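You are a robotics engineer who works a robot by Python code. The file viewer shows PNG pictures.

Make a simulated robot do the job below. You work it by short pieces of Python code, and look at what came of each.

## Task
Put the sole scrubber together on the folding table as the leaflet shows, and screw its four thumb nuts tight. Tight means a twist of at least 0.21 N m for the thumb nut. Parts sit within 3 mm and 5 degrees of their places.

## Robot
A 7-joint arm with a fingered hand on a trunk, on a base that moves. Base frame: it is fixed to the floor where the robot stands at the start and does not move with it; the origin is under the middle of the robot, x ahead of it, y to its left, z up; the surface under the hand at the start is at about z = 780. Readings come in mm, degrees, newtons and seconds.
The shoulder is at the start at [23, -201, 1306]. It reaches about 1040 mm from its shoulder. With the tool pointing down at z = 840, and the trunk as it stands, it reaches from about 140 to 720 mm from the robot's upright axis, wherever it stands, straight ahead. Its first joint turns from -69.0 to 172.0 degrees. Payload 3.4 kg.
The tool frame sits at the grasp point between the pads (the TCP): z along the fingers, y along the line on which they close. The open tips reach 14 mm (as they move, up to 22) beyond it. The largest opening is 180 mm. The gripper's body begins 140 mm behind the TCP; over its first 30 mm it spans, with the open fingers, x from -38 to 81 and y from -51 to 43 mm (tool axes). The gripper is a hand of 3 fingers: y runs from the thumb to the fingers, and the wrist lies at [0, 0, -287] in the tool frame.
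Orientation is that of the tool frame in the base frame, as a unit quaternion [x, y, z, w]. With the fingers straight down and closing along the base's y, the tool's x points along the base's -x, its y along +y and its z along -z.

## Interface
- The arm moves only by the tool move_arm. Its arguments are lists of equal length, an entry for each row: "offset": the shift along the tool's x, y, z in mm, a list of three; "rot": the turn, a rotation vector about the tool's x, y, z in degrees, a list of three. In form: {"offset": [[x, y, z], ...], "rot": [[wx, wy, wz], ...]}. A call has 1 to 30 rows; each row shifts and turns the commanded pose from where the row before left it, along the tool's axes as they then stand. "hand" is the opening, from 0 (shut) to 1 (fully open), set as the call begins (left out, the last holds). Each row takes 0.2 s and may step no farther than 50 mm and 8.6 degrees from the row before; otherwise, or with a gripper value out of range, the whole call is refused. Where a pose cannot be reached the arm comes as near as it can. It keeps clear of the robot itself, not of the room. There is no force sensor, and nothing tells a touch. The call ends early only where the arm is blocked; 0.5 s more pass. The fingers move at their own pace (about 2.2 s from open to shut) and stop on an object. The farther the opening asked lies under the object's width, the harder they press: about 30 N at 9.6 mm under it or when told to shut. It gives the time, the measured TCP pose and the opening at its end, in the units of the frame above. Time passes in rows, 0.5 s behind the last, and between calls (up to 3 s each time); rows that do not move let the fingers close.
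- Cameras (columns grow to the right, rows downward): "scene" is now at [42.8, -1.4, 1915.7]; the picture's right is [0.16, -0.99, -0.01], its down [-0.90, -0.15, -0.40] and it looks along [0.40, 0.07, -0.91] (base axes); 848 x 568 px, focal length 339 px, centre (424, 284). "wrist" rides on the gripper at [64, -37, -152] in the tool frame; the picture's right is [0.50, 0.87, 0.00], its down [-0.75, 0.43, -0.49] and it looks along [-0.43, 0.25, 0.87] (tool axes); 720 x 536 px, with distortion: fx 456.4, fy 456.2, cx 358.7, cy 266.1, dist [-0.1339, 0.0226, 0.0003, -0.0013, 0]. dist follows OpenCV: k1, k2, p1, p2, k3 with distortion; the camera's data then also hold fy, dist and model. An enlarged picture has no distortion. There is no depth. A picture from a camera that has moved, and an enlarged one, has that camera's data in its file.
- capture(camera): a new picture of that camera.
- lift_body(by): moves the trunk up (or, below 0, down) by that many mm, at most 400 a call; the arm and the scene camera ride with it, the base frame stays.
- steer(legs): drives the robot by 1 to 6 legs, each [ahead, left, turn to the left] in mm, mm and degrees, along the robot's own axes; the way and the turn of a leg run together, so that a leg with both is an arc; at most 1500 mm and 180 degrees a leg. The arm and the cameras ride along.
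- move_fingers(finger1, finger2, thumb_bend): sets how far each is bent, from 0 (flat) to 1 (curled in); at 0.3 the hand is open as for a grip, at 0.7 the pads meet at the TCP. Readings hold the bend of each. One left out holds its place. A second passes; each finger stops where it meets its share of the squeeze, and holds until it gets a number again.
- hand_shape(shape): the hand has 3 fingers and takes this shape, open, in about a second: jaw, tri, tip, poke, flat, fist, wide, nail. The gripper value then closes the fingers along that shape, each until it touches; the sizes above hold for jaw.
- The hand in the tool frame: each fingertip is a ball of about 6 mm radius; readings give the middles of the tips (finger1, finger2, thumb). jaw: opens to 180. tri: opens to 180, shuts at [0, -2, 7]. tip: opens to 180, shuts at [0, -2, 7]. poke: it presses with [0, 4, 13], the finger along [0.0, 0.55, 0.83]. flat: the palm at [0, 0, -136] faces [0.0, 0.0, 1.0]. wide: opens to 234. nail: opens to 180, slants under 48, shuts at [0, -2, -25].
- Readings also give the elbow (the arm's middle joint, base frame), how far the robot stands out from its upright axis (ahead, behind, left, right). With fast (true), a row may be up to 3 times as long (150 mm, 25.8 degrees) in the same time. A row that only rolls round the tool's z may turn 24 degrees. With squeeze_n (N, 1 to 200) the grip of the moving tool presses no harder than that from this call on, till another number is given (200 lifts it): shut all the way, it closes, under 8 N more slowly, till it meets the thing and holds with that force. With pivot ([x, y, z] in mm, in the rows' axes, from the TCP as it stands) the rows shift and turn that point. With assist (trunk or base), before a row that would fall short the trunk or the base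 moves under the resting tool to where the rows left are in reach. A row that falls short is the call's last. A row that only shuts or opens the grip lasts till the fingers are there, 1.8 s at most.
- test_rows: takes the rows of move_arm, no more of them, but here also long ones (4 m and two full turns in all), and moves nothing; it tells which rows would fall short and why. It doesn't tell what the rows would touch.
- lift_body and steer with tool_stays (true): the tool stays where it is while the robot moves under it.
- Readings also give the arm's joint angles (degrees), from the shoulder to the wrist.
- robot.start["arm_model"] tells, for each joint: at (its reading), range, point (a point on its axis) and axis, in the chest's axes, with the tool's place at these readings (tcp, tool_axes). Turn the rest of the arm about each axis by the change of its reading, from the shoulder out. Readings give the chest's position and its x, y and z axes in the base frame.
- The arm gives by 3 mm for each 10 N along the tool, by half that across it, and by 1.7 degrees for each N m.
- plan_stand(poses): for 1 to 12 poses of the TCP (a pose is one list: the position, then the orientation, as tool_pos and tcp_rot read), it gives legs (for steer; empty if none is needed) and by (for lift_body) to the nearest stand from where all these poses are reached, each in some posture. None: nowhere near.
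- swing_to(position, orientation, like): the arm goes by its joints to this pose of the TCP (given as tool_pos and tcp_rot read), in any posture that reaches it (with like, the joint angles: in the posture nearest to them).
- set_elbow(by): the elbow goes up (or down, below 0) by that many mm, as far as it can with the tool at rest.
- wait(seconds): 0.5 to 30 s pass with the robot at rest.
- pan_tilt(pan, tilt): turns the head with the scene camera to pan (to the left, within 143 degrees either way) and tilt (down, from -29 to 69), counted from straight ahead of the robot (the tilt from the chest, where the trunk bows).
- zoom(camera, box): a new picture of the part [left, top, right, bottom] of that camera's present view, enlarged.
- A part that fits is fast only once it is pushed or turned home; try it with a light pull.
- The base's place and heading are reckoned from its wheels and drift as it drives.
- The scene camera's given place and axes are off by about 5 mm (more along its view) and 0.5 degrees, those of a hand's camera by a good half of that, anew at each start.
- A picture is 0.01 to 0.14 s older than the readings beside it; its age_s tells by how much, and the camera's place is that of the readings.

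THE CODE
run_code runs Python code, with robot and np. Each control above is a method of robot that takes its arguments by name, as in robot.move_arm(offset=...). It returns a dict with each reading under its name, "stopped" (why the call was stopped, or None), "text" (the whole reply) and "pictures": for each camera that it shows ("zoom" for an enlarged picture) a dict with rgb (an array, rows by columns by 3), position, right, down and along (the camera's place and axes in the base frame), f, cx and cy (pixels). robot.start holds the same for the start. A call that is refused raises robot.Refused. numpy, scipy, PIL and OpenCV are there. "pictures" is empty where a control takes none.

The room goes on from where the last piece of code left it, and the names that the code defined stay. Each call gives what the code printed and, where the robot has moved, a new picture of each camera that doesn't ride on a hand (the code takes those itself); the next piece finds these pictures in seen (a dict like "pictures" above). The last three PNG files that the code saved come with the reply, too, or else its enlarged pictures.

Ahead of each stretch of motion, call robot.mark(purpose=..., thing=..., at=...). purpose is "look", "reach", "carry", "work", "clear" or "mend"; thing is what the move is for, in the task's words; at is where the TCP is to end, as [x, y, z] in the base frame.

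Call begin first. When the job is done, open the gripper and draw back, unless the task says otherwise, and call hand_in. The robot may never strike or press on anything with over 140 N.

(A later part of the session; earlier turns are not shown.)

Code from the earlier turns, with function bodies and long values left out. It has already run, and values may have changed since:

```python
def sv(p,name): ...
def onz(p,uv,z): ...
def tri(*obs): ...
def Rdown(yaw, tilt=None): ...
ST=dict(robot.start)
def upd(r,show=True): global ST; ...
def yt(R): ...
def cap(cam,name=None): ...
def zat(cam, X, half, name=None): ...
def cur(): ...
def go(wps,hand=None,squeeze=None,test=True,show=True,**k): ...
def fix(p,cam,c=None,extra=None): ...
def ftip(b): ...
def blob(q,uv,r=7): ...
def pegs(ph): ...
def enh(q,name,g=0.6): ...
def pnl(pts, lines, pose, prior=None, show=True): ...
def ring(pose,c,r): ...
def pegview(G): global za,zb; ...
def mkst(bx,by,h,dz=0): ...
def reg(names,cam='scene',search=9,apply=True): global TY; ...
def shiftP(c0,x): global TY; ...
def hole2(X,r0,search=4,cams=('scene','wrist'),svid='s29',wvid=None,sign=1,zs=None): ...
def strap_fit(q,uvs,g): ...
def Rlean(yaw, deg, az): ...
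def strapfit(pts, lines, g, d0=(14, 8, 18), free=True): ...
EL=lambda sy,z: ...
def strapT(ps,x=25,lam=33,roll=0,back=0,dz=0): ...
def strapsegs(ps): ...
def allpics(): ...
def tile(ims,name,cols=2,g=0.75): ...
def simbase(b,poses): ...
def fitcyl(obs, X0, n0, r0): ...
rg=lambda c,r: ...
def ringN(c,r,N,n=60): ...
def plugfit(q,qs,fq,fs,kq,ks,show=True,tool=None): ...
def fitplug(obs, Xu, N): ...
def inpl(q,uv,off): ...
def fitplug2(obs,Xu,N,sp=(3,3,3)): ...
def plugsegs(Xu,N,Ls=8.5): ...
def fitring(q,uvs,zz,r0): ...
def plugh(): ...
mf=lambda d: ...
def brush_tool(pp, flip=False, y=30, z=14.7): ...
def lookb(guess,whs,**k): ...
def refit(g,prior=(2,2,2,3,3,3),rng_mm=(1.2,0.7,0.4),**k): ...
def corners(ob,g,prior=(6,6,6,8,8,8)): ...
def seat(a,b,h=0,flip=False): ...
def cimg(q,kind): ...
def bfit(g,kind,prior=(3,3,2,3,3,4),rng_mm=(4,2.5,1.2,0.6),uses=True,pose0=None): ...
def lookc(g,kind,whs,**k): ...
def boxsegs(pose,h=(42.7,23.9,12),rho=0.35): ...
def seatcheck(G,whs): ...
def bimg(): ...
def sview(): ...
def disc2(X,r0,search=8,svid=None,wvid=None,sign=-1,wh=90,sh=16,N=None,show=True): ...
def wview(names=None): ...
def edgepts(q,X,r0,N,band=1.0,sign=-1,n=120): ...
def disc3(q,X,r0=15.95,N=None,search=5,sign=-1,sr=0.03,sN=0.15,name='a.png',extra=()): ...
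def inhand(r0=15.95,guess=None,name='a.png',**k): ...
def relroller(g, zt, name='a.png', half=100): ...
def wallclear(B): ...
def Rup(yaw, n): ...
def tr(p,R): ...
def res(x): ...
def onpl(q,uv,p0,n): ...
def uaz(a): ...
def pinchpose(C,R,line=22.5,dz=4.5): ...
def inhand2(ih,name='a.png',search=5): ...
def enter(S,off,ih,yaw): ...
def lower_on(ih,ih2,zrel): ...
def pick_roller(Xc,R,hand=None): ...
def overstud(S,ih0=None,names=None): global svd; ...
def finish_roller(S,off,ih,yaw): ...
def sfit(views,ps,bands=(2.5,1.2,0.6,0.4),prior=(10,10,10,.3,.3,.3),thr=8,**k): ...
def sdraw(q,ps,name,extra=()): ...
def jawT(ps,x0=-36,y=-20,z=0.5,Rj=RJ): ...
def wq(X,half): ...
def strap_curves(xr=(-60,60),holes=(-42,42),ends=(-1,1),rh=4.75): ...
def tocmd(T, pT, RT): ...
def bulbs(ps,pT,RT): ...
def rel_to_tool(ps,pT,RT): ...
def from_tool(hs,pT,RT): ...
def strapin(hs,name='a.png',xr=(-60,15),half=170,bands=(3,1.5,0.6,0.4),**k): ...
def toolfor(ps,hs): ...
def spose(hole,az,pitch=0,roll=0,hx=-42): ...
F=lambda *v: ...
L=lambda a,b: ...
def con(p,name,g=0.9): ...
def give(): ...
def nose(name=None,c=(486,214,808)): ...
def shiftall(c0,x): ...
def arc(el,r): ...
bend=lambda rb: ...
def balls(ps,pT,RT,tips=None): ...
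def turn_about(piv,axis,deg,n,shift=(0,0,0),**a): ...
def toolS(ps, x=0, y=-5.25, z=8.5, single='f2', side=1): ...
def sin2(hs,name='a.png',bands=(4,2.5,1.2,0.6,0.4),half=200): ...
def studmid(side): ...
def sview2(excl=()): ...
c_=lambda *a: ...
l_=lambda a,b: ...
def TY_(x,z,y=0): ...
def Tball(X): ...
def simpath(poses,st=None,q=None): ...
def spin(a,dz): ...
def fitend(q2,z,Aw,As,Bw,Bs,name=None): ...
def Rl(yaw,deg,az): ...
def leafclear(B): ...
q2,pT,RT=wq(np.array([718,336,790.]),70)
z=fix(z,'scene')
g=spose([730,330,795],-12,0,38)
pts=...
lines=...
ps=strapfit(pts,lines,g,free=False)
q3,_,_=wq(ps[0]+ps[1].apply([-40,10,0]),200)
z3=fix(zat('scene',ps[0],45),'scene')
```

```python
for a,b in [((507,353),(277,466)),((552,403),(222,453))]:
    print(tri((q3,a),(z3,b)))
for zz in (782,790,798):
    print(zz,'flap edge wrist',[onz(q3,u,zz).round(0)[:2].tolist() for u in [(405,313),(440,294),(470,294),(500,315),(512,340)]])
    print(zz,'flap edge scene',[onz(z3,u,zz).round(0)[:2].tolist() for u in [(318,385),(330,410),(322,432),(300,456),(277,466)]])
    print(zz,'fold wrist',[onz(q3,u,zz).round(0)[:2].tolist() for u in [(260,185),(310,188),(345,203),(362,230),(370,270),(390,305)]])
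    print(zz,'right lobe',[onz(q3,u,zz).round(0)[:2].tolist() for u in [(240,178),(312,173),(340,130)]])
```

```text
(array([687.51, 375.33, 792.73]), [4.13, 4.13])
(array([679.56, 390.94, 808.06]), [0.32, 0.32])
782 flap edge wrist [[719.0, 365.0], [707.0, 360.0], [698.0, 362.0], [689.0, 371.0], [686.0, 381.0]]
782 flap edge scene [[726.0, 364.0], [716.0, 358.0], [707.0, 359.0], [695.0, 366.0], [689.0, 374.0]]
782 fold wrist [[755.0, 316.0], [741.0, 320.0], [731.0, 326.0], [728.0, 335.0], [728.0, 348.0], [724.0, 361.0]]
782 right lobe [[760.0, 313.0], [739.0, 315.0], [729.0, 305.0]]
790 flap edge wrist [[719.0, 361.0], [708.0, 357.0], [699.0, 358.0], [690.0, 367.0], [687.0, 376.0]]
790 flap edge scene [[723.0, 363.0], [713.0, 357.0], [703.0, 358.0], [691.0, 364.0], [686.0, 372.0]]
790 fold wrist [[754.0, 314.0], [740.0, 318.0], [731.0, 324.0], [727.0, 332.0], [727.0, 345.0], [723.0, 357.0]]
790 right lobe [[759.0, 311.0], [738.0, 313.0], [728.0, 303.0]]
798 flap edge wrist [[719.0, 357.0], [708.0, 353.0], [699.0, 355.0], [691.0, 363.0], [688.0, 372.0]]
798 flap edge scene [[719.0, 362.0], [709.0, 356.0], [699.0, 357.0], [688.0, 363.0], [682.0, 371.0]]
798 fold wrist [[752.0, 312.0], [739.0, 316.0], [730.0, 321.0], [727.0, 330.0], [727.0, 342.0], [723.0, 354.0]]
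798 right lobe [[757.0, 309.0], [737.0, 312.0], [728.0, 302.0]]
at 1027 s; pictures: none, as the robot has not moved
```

```python
robot.mark(purpose='reach',thing='white strap',at=[721,329.5,809])
upd(robot.move_fingers(finger1=0.68,finger2=0.55,thumb_bend=0.68))
R=Rdown(53.3)
go([((706,328,826),R),((706,328,809),R),((721,329,809),R)],v=14,blend=6,squeeze=40)
q2,pT,RT=wq(np.array([722,336,797.]),150); sv(q2,'q2.png'); balls(ps,pT,RT)
z=zat('scene',np.array([725,340,800.]),30,'z.png'); z=fix(z,'scene')
```

```text
t 1027.8 stop None pos [724.5, 334.2, 854.9] yaw/tilt (49.9, [-0.05, 0.1, 0.0]) gap 4.5 bend [0.68, 0.55, 0.68] 
  tips [[9.9, 4.9, 7.1], [-34.5, 20.2, 7.4], [-0.2, -11.3, 6.8]] 
  q [80.5, -0.5, -96.2, 53.6, -95.1, 79.0, 95.6] elb [548.8, 27.9, 1213.5] base [148.8, 194.5, -0.1] chest [158.1, 192.4, 1289.1]
t 1029.6 stop None pos [719.5, 331.1, 807.9] yaw/tilt (53.34, [0.1, 0.31, 0.0]) gap 4.0 bend [0.68, 0.55, 0.68] 
  tips [[9.9, 4.9, 7.1], [-34.5, 20.2, 7.4], [-0.2, -11.3, 6.8]] 
  q [76.8, -1.0, -97.6, 51.1, -96.6, 75.5, 90.9] elb [544.3, 31.4, 1190.6] base [148.8, 194.5, -0.1] chest [158.0, 192.4, 1289.1]
  cmd [721. 329. 809.] (53.3, [0.0, 0.0, 0.0]) meas-cmd [-1.5  2.1 -1.1] [0.1  0.31 0.04]
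f1 strap frame [-59.1  -5.5   9.9] z 802.1
f2 strap frame [-50.1  26.6 -23.2] z 801.8
th strap frame [-40.   -4.8   9.7] z 802.3
at 1030 s; pictures: scene, q2.png, z.png
```

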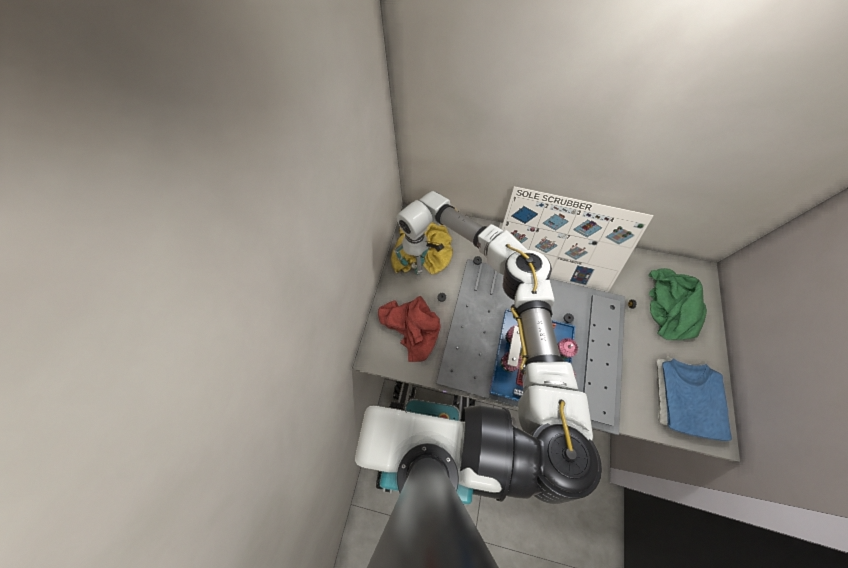

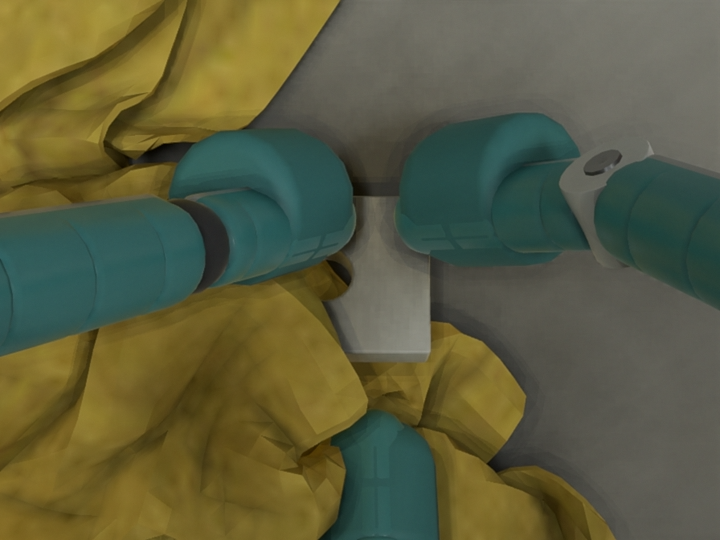

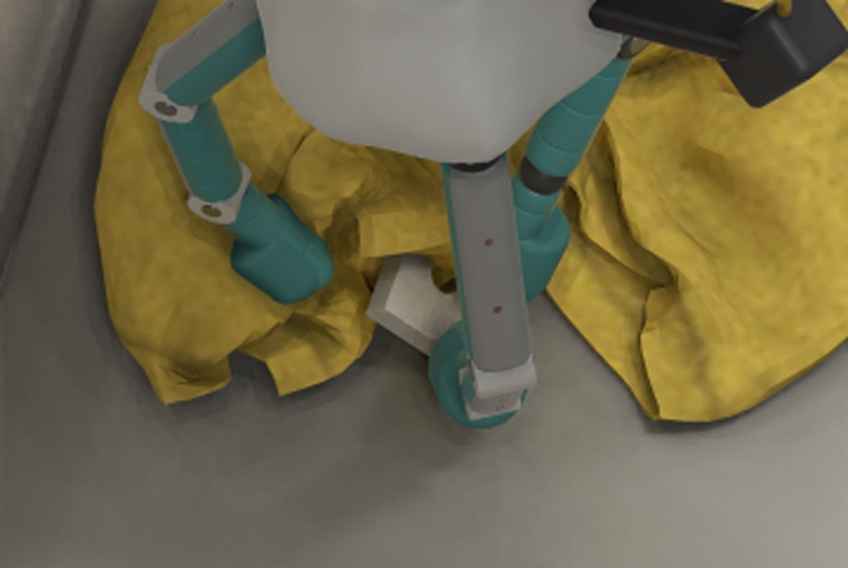

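```python
pts=[(q2,c_(-60,14,0),(430,351),1),(q2,c_(-60,14,-8),(428,360),1),(q2,c_(-46.75,0,0),(353,273),2),
     (z,c_(-60,14,0),(384,309),2),(z,c_(-60,14,-8),(367,314),2)]
lines=[(q2,l_((-60,-14,0),(-30,-14,0)),(375,196),1),(q2,l_((-60,14,0),(-30,14,0)),(347,352),1),(q2,l_((-60,14,-8),(-30,14,-8)),(355,361),1),(q2,l_((-60,-14,0),(-60,14,0)),(430,258),1),
       (z,l_((-60,-14,0),(-60,14,0)),(440,341),2),(z,l_((-60,-14,-8),(-60,14,-8)),(428,356),2),(z,l_((-60,14,0),(-30,14,0)),(404,257),2),(z,l_((-60,14,-8),(-30,14,-8)),(386,259),2)]
ps=strapfit(pts,lines,ps,free=False)
print(ps[0],ps[1].as_euler('ZYX',degrees=True))
for c in [(-60,-14,-8),(-60,-14,0),(-60,14,0),(-60,14,-8),(-42,0,0),(60,-14,-8),(60,14,0)]: print(c,(ps[0]+ps[1].apply(c)).round(1))
balls(ps,pT,RT); print(pT)
sdraw(q2,ps,'a.png'); sdraw(z,ps,'b.png')
```

```text
res [-0.1  1.   0.3  0.8 -0.6 -0.2  1.5  1.7  0.5  2.4 -1.   0.4  0.1 -1.2  2.7  0.9 -0.7 -0.9  0.   0.   0. ] d [14.  8. 18.]
[769.59 330.33 796.77] [-5.75  2.28 41.37]
(-60, -14, -8) [708.8 331.2 783.9]
(-60, -14, 0) [708.5 325.9 789.9]
(-60, 14, 0) [711.4 346.8 808.4]
(-60, 14, -8) [711.7 352.  802.4]
(-42, 0, 0) [727.8 334.5 798.4]
(60, -14, -8) [828.1 319.2 779.1]
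(60, 14, 0) [830.7 334.7 803.6]
f1 strap frame [-60.3  -6.4   9.5] z 802.1
f2 strap frame [-50.6  28.2 -20.8] z 801.8
th strap frame [-41.2  -5.5  10. ] z 802.3
[718.53 330.36 809.14]
at 1030 s; pictures: a.png, b.png
```

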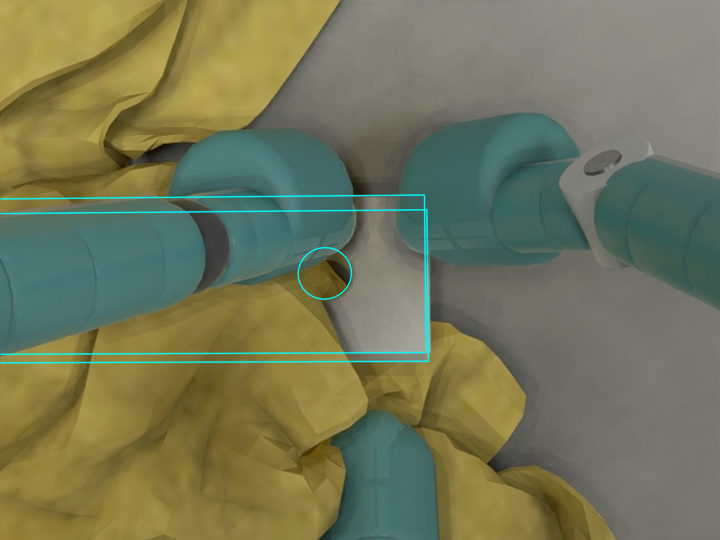

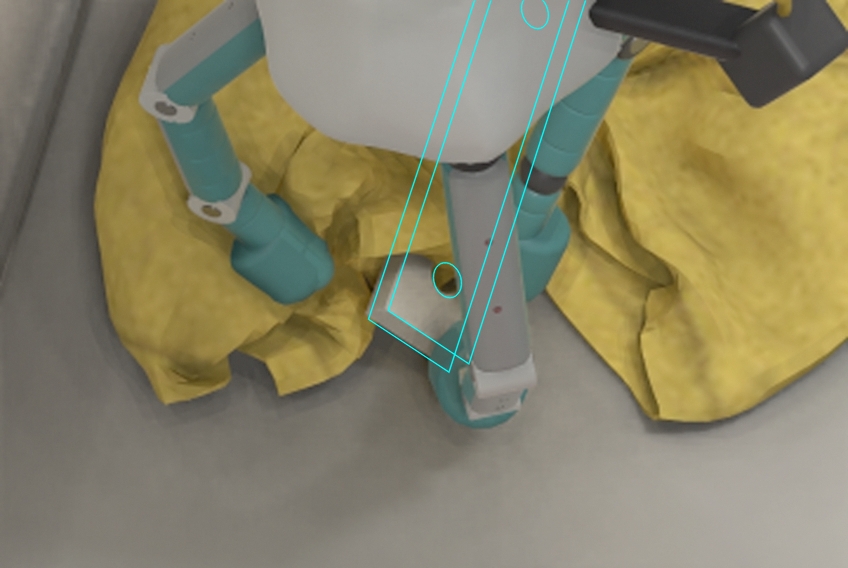

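```python
go([((725.5,329.5,807.5),R)],v=6)
upd(robot.move_fingers(finger2=0.71))
q2,pT,RT=wq(np.array([722,336,797.]),150); sv(q2,'q2.png'); balls(ps,pT,RT)
z=zat('scene',np.array([725,340,800.]),30,'z.png'); z=fix(z,'scene')
```

```text
t 1030.5 stop None pos [725.2, 329.6, 807.3] yaw/tilt (53.34, [0.1, 0.31, 0.0]) gap 4.0 bend [0.68, 0.55, 0.68] 
  tips [[9.9, 4.9, 7.1], [-34.5, 20.2, 7.4], [-0.2, -11.3, 6.8]] 
  q [76.6, -1.5, -97.5, 49.6, -96.5, 75.4, 89.8] elb [540.5, 37.1, 1191.1] base [148.8, 194.5, -0.1] chest [158.0, 192.3, 1289.1]
  cmd [725.5 329.5 807.5] (53.3, [0.0, 0.0, 0.0]) meas-cmd [-0.3  0.1 -0.2] [0.1  0.31 0.04]
t 1032.0 stop None pos [725.5, 329.4, 807.1] yaw/tilt (53.23, [-0.0, 0.26, 0.0]) gap 12.6 bend [0.68, 0.72, 0.67] 
  tips [[5.9, 12.1, 7.1], [1.1, 2.0, 3.0], [0.5, -14.6, 9.4]] 
  q [76.6, -1.5, -97.5, 49.5, -96.5, 75.4, 89.9] elb [540.5, 37.1, 1191.1] base [148.8, 194.5, -0.1] chest [158.0, 192.3, 1289.1]
f1 strap frame [-58.8  -1.    2.5] z 800.3
f2 strap frame [-47.8   1.1   6.6] z 804.4
th strap frame [-33.1  -8.8   7.5] z 797.9
at 1033 s; pictures: scene, q2.png, z.png
```

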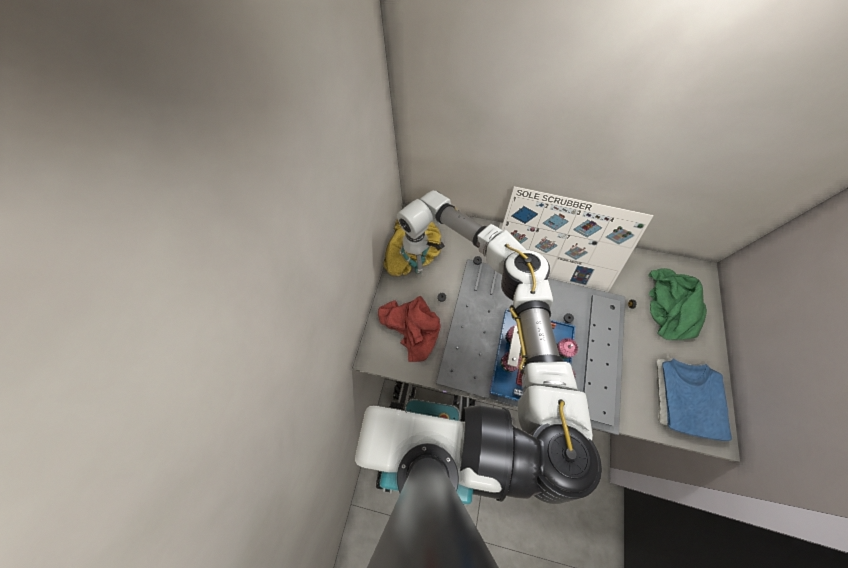

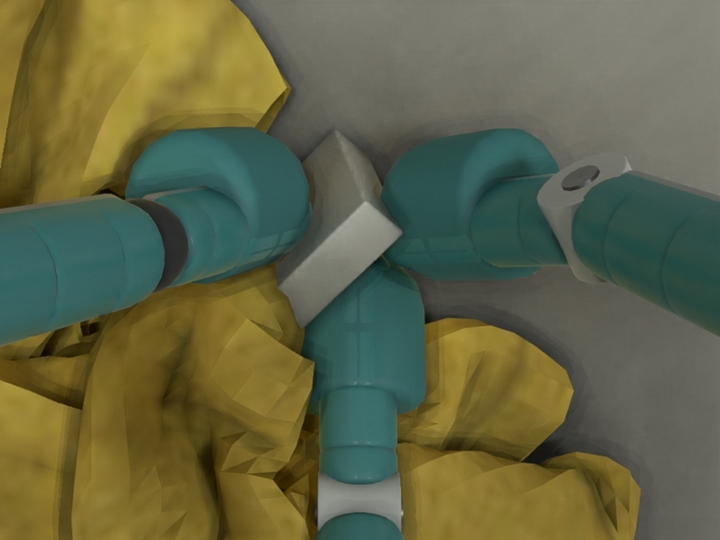

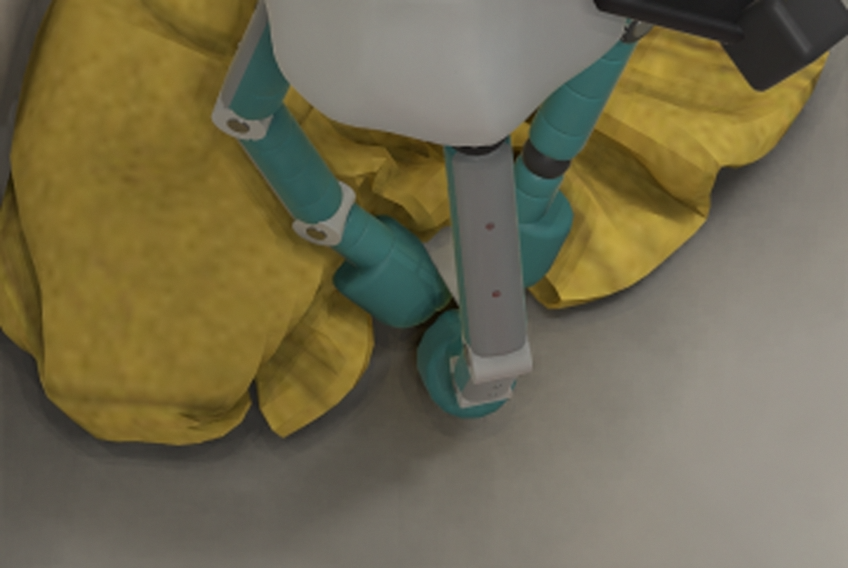

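```python
q2,pT,RT=wq(np.array([724,332,803.]),70); sv(q2,'q2.png')
z=zat('scene',np.array([780,330,800.]),60,'z.png'); z=fix(z,'scene')
w=cap('wrist','w.png')
print(pT,yt(RT))
```

```text
[724.31 331.02 807.28] (53.25, [0.16, 0.15, 0.0])
at 1037 s; pictures: q2.png, z.png, w.png
```

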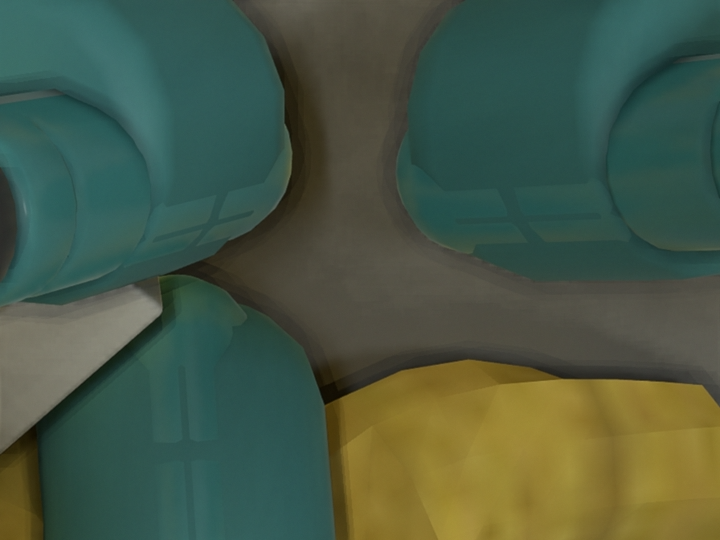

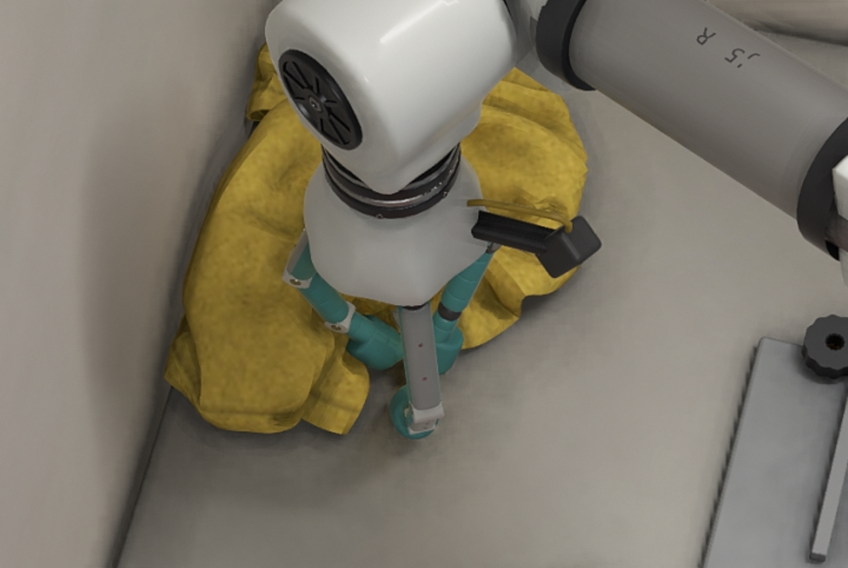

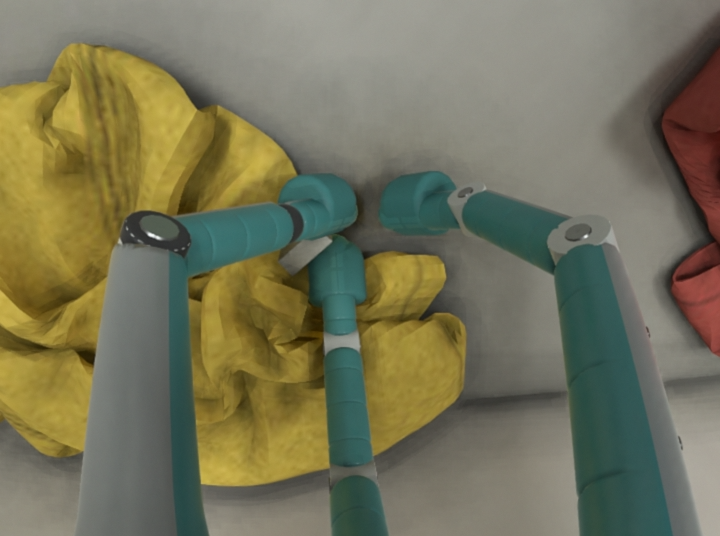

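```python
robot.mark(purpose='mend',thing='white strap',at=[735,340,850])
upd(robot.move_fingers(finger1=0.655,finger2=0.665,thumb_bend=0.65))
go([((725.5,329.5,830),R),((733,336,852),Rdown(42))],v=16,blend=10,squeeze=14)
q2,pT,RT=wq(np.array([742,345,800.]),130); sv(q2,'q2.png')
z=zat('scene',np.array([745,345,800.]),30,'z.png'); z=fix(z,'scene')
```

```text
t 1037.5 stop None pos [725.3, 329.7, 807.2] yaw/tilt (53.23, [-0.0, 0.26, 0.0]) gap 15.5 bend [0.65, 0.66, 0.65] 
  tips [[15.2, 9.5, 7.3], [-14.7, 8.3, 7.4], [-0.1, -17.8, 6.6]] 
  q [76.6, -1.5, -97.5, 49.6, -96.5, 75.4, 89.9] elb [540.5, 37.1, 1191.1] base [148.8, 194.5, -0.1] chest [158.0, 192.4, 1289.1]
t 1039.4 stop None pos [733.1, 337.1, 850.3] yaw/tilt (42.09, [0.21, 0.08, 0.0]) gap 15.5 bend [0.65, 0.66, 0.65] 
  tips [[15.2, 9.5, 7.3], [-14.7, 8.3, 7.4], [-0.1, -17.8, 6.6]] 
  q [79.9, -1.5, -95.7, 50.5, -95.1, 78.7, 101.3] elb [550.7, 37.6, 1213.6] base [148.8, 194.5, -0.1] chest [158.1, 192.4, 1289.1]
  cmd [733. 336. 852.] (42.0, [0.0, 0.0, 0.0]) meas-cmd [ 0.1  1.1 -1.7] [0.21 0.08 0.09]
at 1039 s; pictures: scene, q2.png, z.png
```

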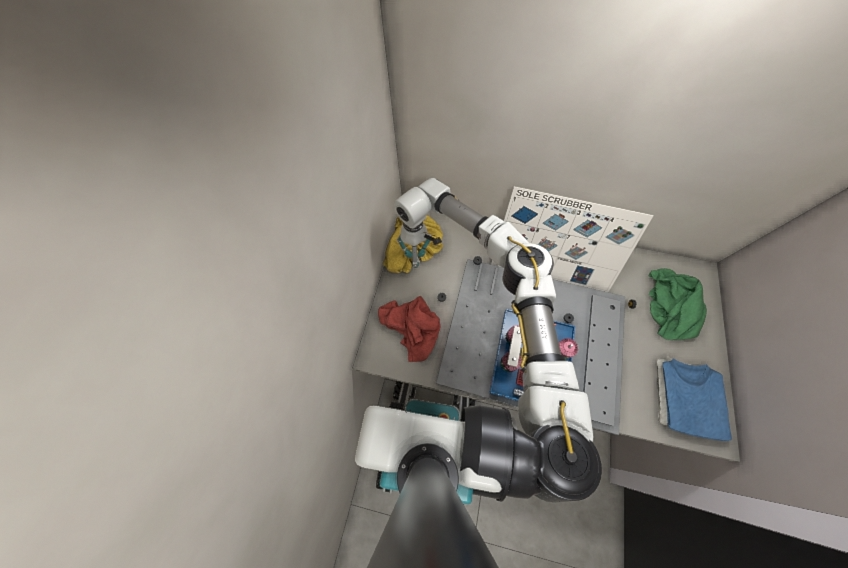

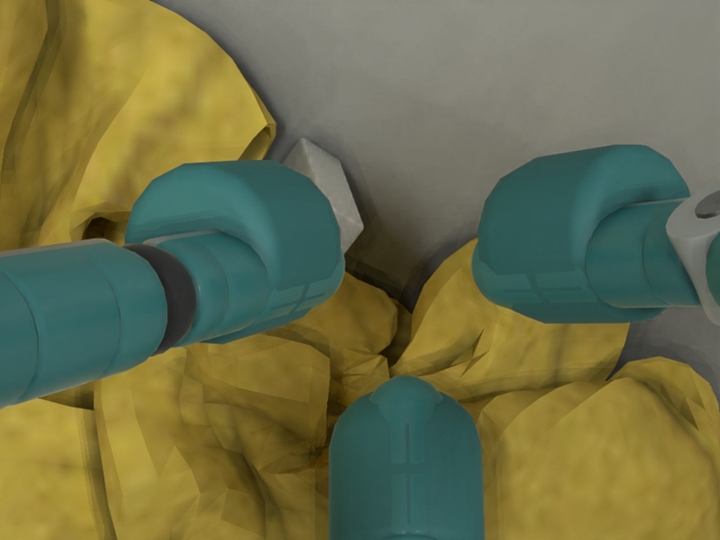

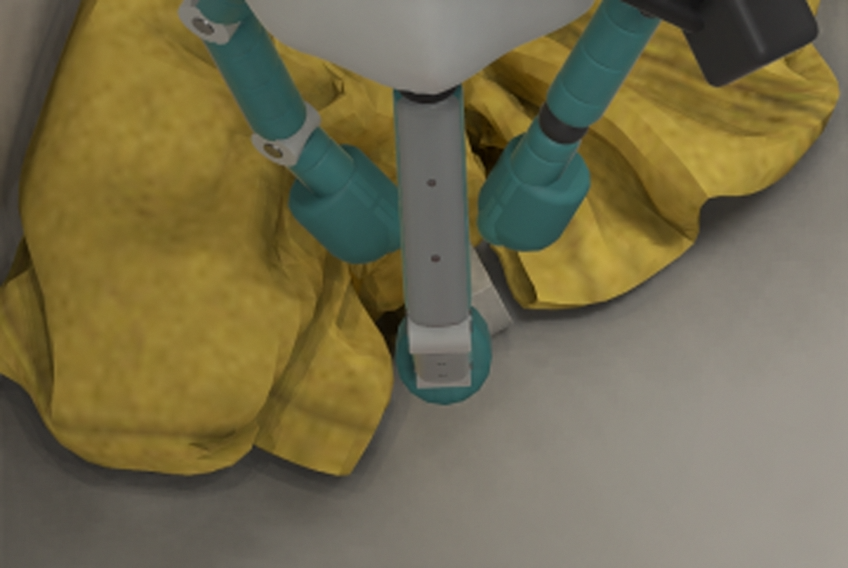

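```python
upd(robot.move_fingers(finger1=0.565,finger2=0.565,thumb_bend=0.57))
q2,pT,RT=wq(np.array([742,345,800.]),90); sv(q2,'q2.png')
z=zat('scene',np.array([745,345,800.]),24,'z.png'); z=fix(z,'scene')
```

```text
t 1040.5 stop None pos [733.2, 336.9, 850.3] yaw/tilt (42.09, [0.17, 0.19, 0.0]) gap 49.4 bend [0.56, 0.56, 0.56] 
  tips [[32.4, 18.7, 8.5], [-32.7, 18.2, 6.9], [-0.2, -37.5, 7.0]] 
  q [79.9, -1.5, -95.7, 50.5, -95.1, 78.7, 101.3] elb [550.7, 37.6, 1213.6] base [148.8, 194.5, -0.1] chest [158.1, 192.4, 1289.1]
at 1040 s; pictures: scene, q2.png, z.png
```

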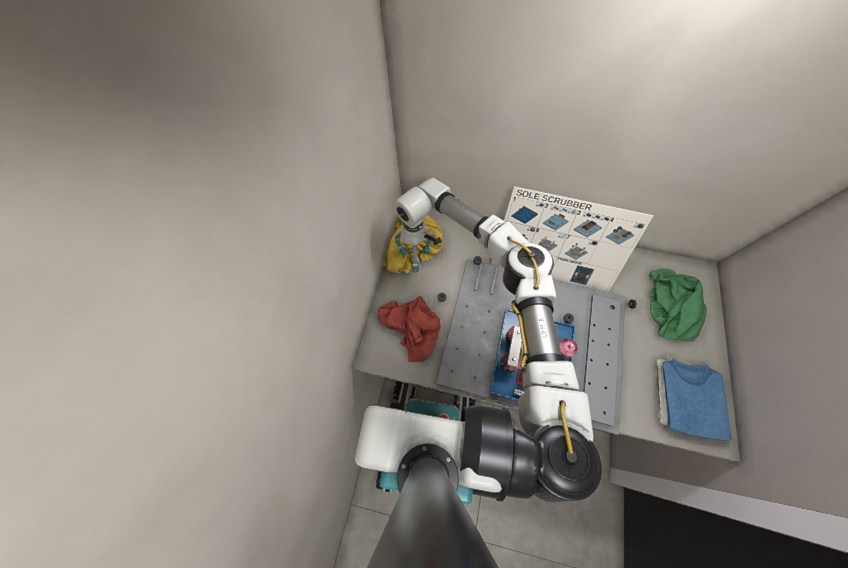

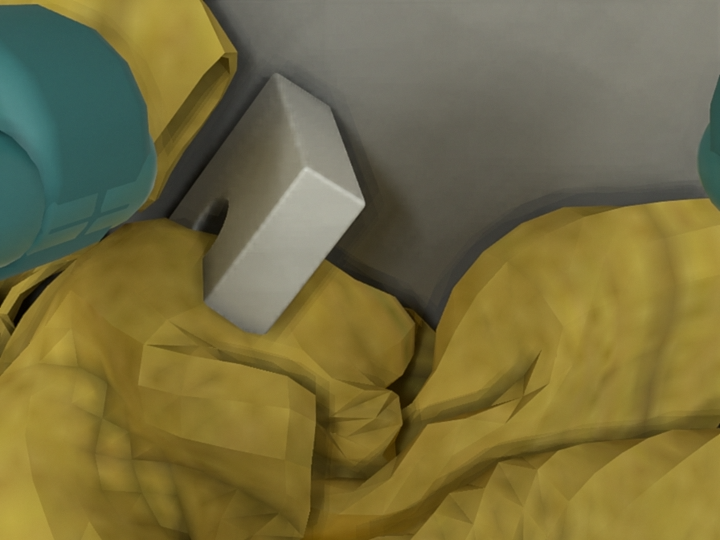

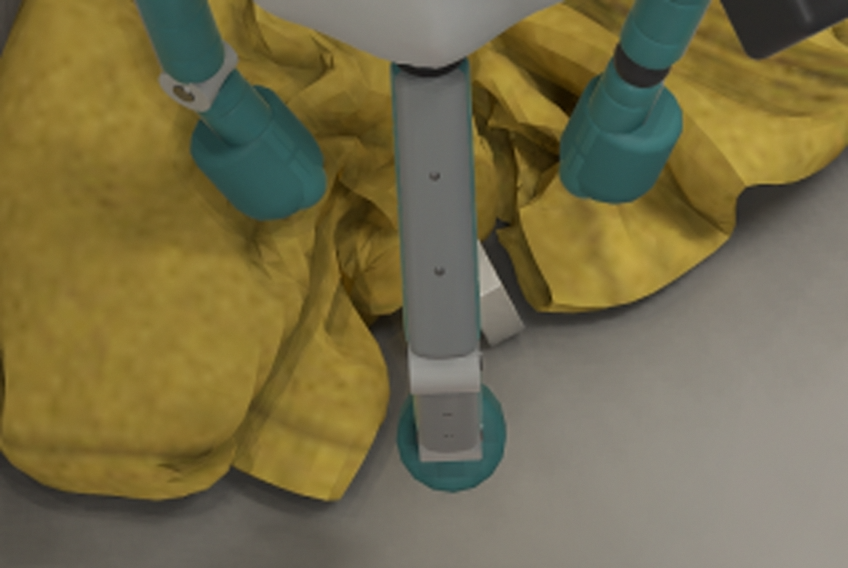

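```python
g=spose([742,345,795],35,0,82)
pts=[(q2,c_(-60,-14,0),(276,72),1),(q2,c_(-60,-14,-8),(331,107),1),(q2,c_(-60,14,0),(306,168),1),(q2,c_(-60,14,-8),(365,203),1),
     (z,c_(-60,-14,0),(523,330),2),(z,c_(-60,-14,-8),(492,344),2),(z,c_(-60,14,0),(500,282),2)]
lines=[(q2,l_((-60,-14,0),(-30,-14,0)),(170,218),1),(q2,l_((-60,14,0),(-30,14,0)),(205,299),1),(q2,l_((-60,14,-8),(-30,14,-8)),(264,333),1),
       (z,l_((-60,14,0),(-30,14,0)),(479,241),2)]
ps=strapfit(pts,lines,g,free=False)
print(ps[0],ps[1].as_euler('ZYX',degrees=True))
for c in [(-60,-14,-8),(-60,-14,0),(-60,14,0),(-60,14,-8),(-42,0,0),(60,-14,-8),(60,14,0)]: print(c,(ps[0]+ps[1].apply(c)).round(1))
balls(ps,pT,RT); print(pT)
q3,_,_=wq(ps[0]+ps[1].apply([-20,0,0]),230); sdraw(q3,ps,'a.png')
z3=fix(zat('scene',ps[0],50),'scene'); sdraw(z3,ps,'b.png')
```

```text
res [ 2.3  0.5 -1.9 -0.8  1.2 -0.2 -2.   0.5  0.3 -0.8  0.3  0.   0.7  0.7  0.5  1.3 -2.5 -0.3  0.   0.   0. ] d [14.  8. 18.]
[793.03 358.3  799.21] [34.48 -0.95 79.56]
(-60, -14, -8) [740.8 328.9 783. ]
(-60, -14, 0) [745.2 322.4 784.5]
(-60, 14, 0) [742.  326.3 812. ]
(-60, 14, -8) [737.5 332.8 810.5]
(-42, 0, 0) [758.4 334.5 798.5]
(60, -14, -8) [839.7 396.8 785. ]
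(60, 14, 0) [840.9 394.2 814. ]
f1 strap frame [-96.   50.1 -22.7] z 842.8
f2 strap frame [-31.4  52.2 -30.6] z 844.5
th strap frame [-56.2  41.4  27.9] z 844.0
[732.13 337.24 851.23]
at 1040 s; pictures: a.png, b.png
```

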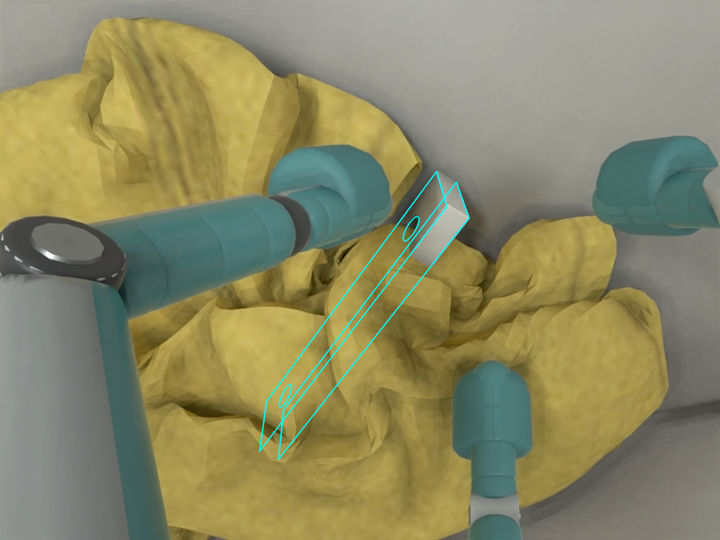

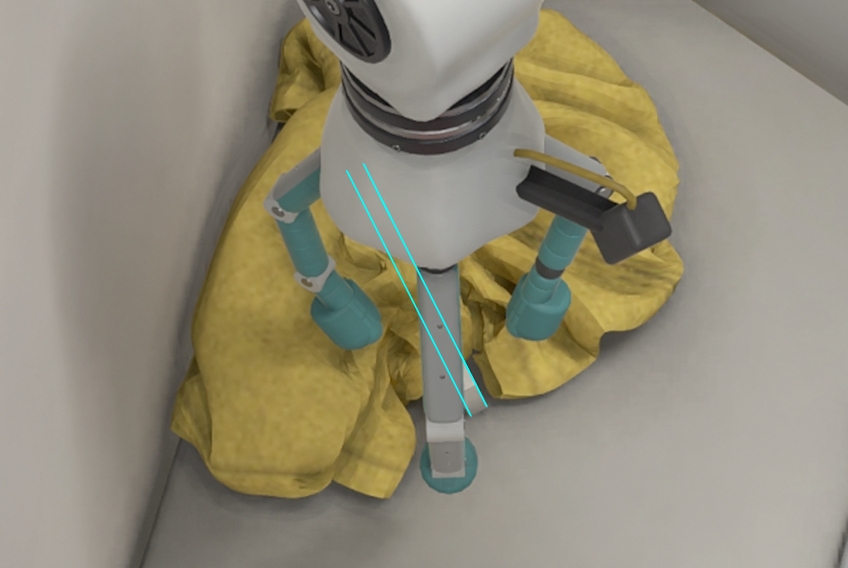

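```python
R=Rdown(34.5); T=np.array([764,342.5,807.3])
robot.mark(purpose='reach',thing='white strap',at=T.tolist())
go([((T[0],T[1],838),R),(T,R)],v=14,blend=10,squeeze=16)
q2,pT,RT=wq(T-[0,0,8],170); sdraw(q2,ps,'a.png'); balls(ps,pT,RT); print(pT)
```

```text
t 1042.3 stop None pos [763.9, 343.4, 807.1] yaw/tilt (34.44, [0.0, 0.0, 0.0]) gap 49.6 bend [0.56, 0.56, 0.56] 
  tips [[31.5, 18.9, 8.5], [-32.7, 18.2, 6.9], [-0.2, -37.5, 7.0]] 
  q [75.9, -8.4, -95.9, 33.3, -95.6, 75.5, 99.1] elb [536.2, 84.6, 1188.5] base [148.8, 194.5, -0.1] chest [157.9, 192.7, 1289.1]
  cmd [764.  342.5 807.3] (34.5, [0.0, 0.0, 0.0]) meas-cmd [-0.1  0.9 -0.2] [ 0.    0.   -0.06]
f1 strap frame [-63.3   4.  -22. ] z 798.1
f2 strap frame [  0.9   4.6 -21.2] z 799.9
th strap frame [-31.6  -5.1  33.6] z 799.7
[764.79 343.14 806.71]
at 1042 s; pictures: scene, a.png
```

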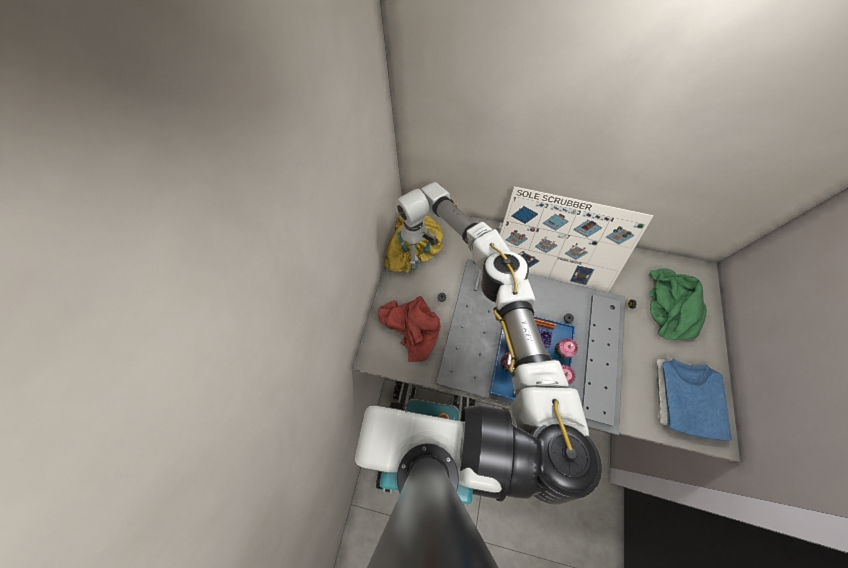

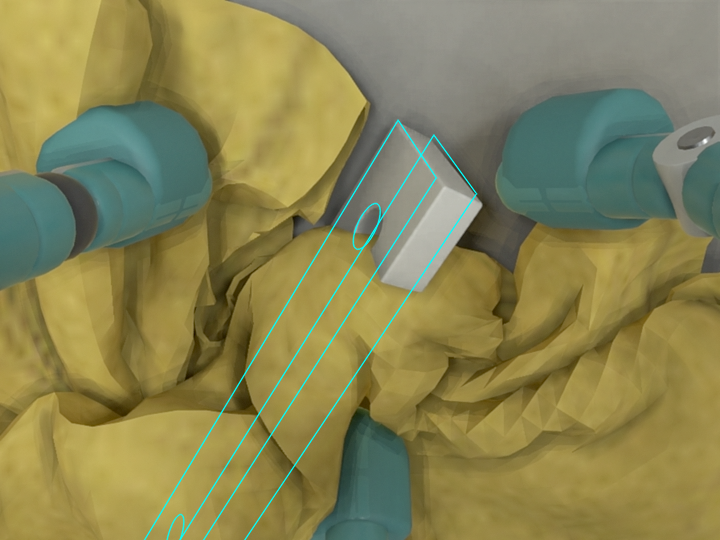

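```python
upd(robot.move_fingers(finger1=0.638,finger2=0.638,thumb_bend=0.715))
upd(robot.wait(seconds=1.0))
q2,pT,RT=wq(T-[0,0,8],170); sdraw(q2,ps,'a.png'); balls(ps,pT,RT); print(pT)
```

```text
t 1043.6 stop None pos [763.8, 343.3, 806.7] yaw/tilt (34.44, [0.0, 0.0, 0.0]) gap 15.2 bend [0.63, 0.62, 0.69] 
  tips [[18.5, 14.1, 7.2], [-19.8, 14.1, 7.2], [0.5, -9.6, 7.4]] 
  q [75.8, -8.5, -95.9, 33.3, -95.6, 75.5, 99.1] elb [533.5, 84.6, 1188.2] base [148.8, 194.5, -0.1] chest [158.0, 192.7, 1289.1]
t 1044.7 stop None pos [763.8, 343.5, 806.8] yaw/tilt (34.44, [0.0, 0.0, 0.0]) gap 13.5 bend [0.63, 0.62, 0.7] 
  tips [[17.2, 12.5, 7.1], [-20.5, 13.8, 7.3], [0.1, -9.0, 8.8]] 
  q [75.8, -8.5, -95.9, 33.3, -95.6, 75.5, 99.1] elb [533.5, 84.6, 1188.2] base [148.8, 194.5, -0.1] chest [158.0, 192.7, 1289.1]
f1 strap frame [-49.    3.8 -15.7] z 799.3
f2 strap frame [-11.3   3.3 -17.1] z 799.1
th strap frame [-32.   -2.    5.1] z 797.6
[764.73 343.24 806.39]
at 1045 s; pictures: scene, a.png
```

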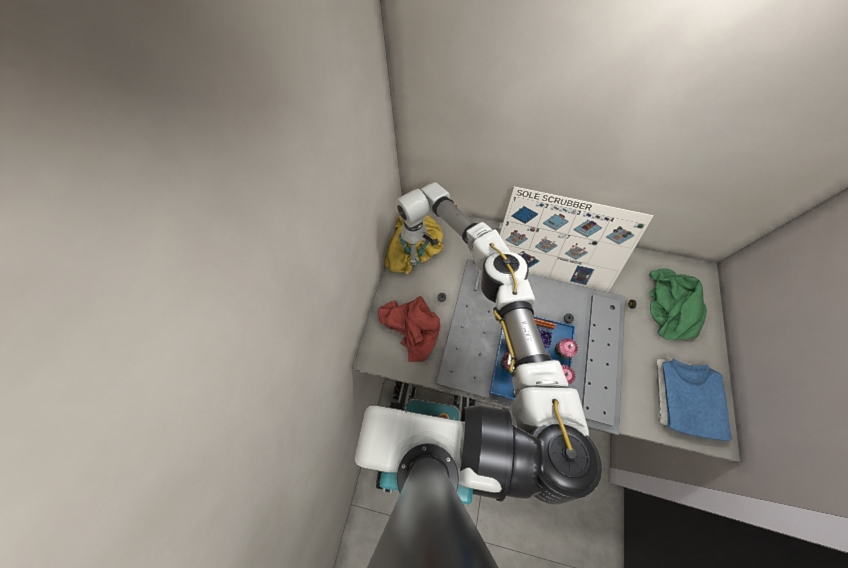

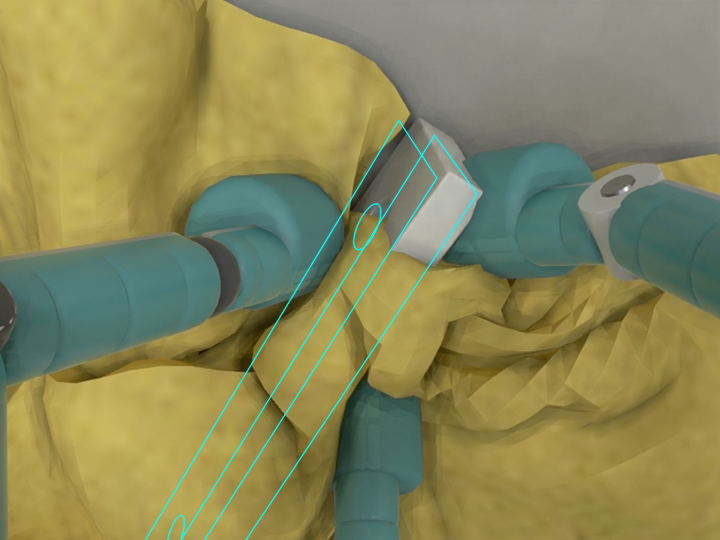

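```python
robot.mark(purpose='work',thing='white strap out of the yellow shirt',at=[760,325,900])
go([((764,341,850),R),((760,325,900),R)],v=12,blend=15)
w=cap('wrist','w.png')
z=zat('scene',np.array([790,340,860.]),55,'z.png'); z=fix(z,'scene')
```

```text
t 1048.4 stop None pos [759.5, 324.9, 899.0] yaw/tilt (34.44, [-0.03, 0.11, 0.0]) gap 11.6 bend [0.64, 0.62, 0.7] 
  tips [[13.9, 14.2, 7.3], [-21.7, 13.1, 8.2], [0.1, -9.0, 8.8]] 
  q [83.6, -1.4, -93.8, 47.5, -93.2, 82.4, 105.2] elb [553.3, 38.2, 1236.7] base [148.8, 194.5, -0.1] chest [158.3, 192.5, 1289.1]
  cmd [760. 325. 900.] (34.5, [0.0, 0.0, 0.0]) meas-cmd [-0.5 -0.1 -1. ] [-0.03  0.11 -0.06]
at 1049 s; pictures: scene, w.png, z.png
```

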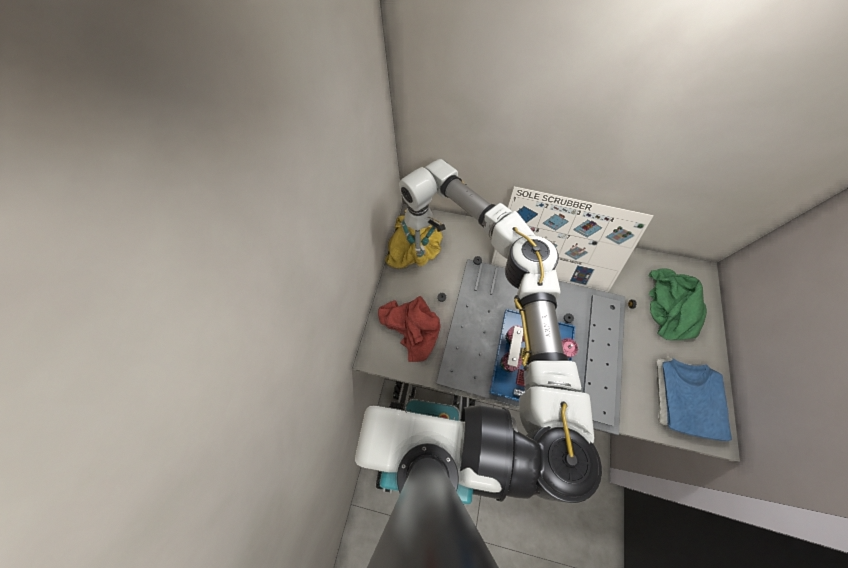

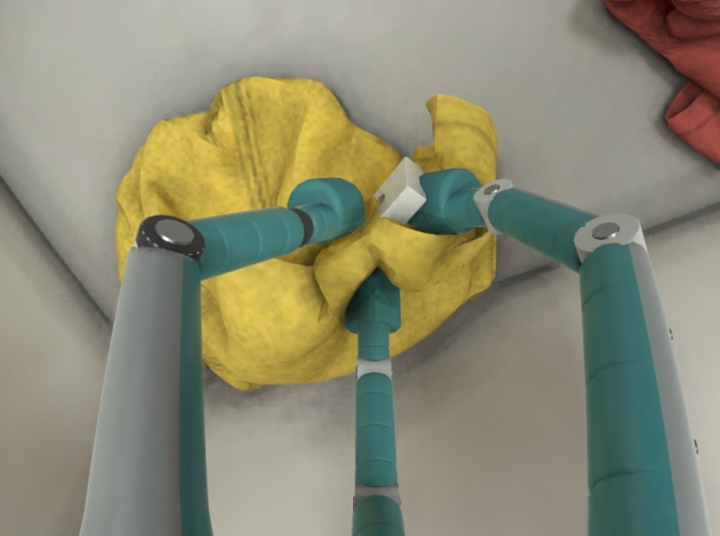

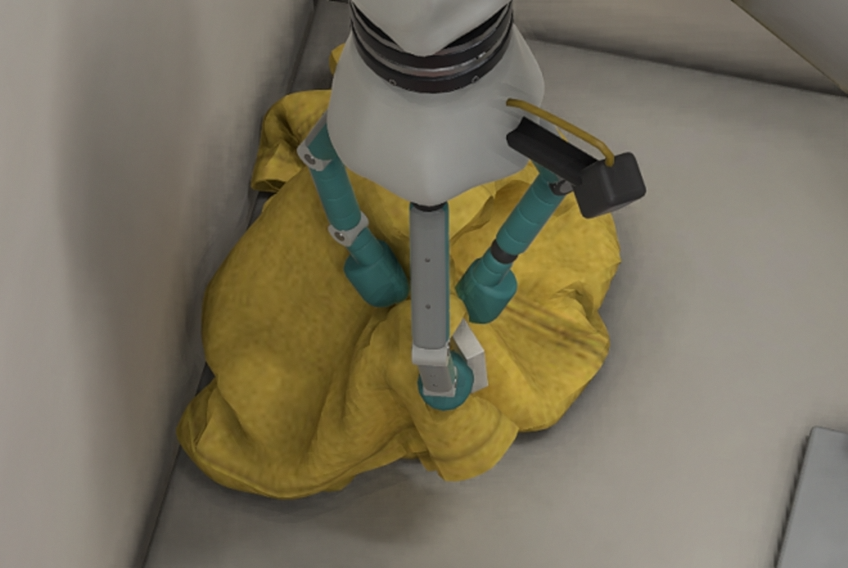

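```python
q2,pT,RT=wq(np.array([752,320,893.]),90); sv(q2,'q2.png')
z=zat('scene',np.array([745,315,893.]),20,'z.png'); z=fix(z,'scene')
```

```text
at 1052 s; pictures: q2.png, z.png
```

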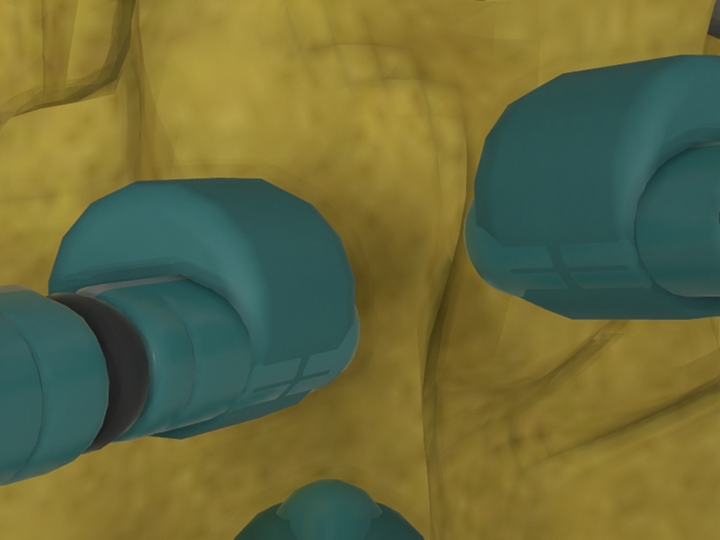

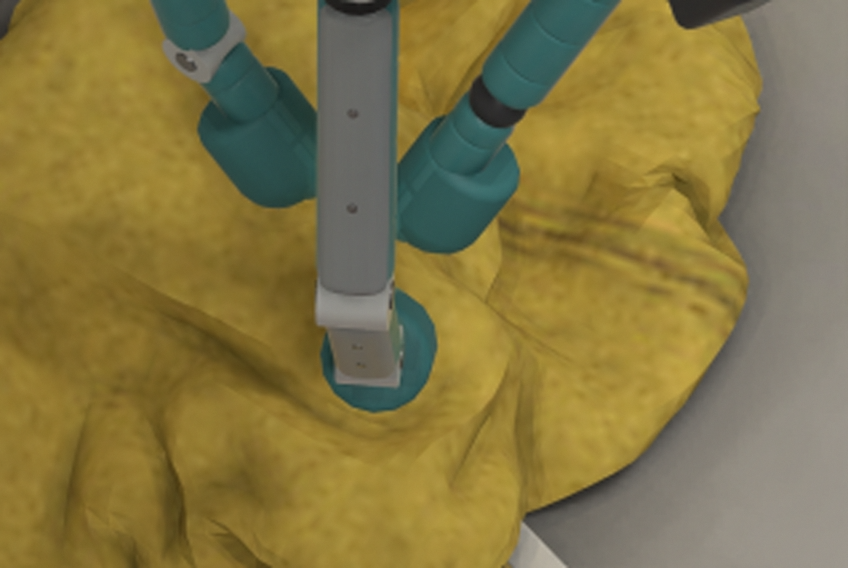

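```python
w=cap('wrist','w.png')
z=zat('scene',np.array([760,320,800.]),55,'z.png'); z=fix(z,'scene')
```

```text
at 1052 s; pictures: w.png, z.png
```

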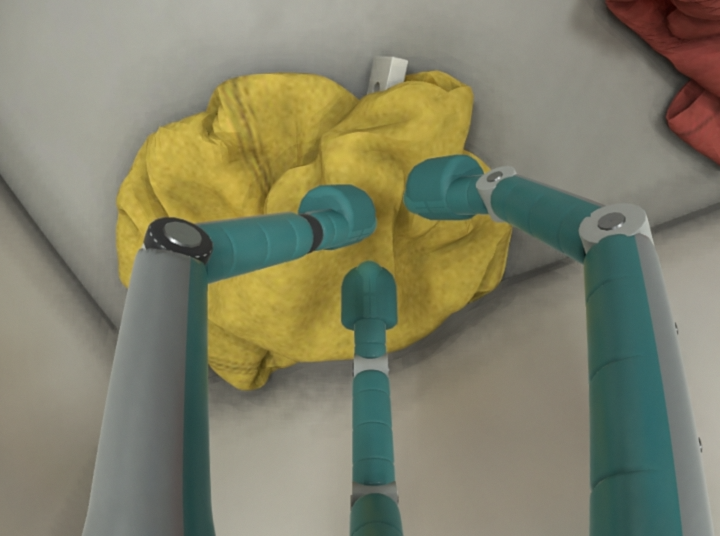

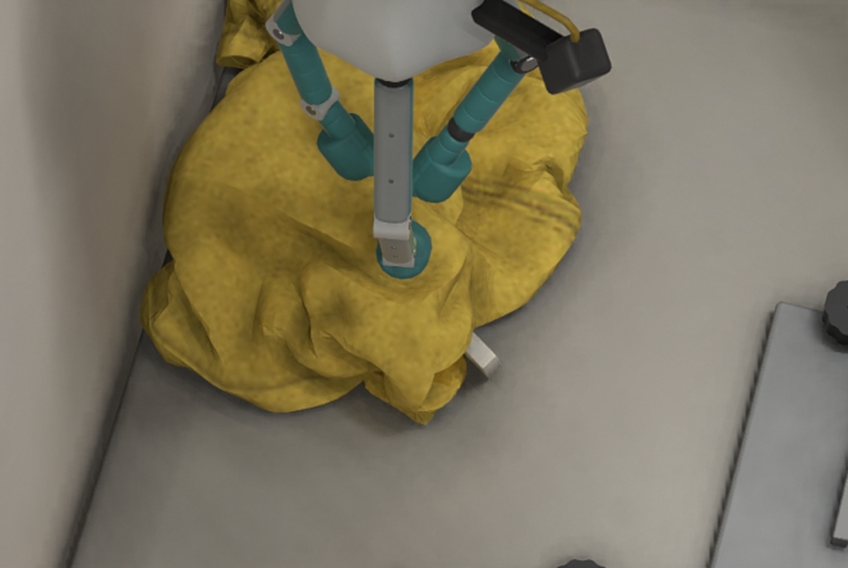

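```python
X=onz(fix(w,'wrist'),(382,82),797); print(X)
q2,pT,RT=wq(X,45); sv(q2,'q2.png')
z=zat('scene',X,18,'z.png'); z=fix(z,'scene')
```

```text
[731.27 291.9  797.  ]
at 1052 s; pictures: q2.png, z.png
```

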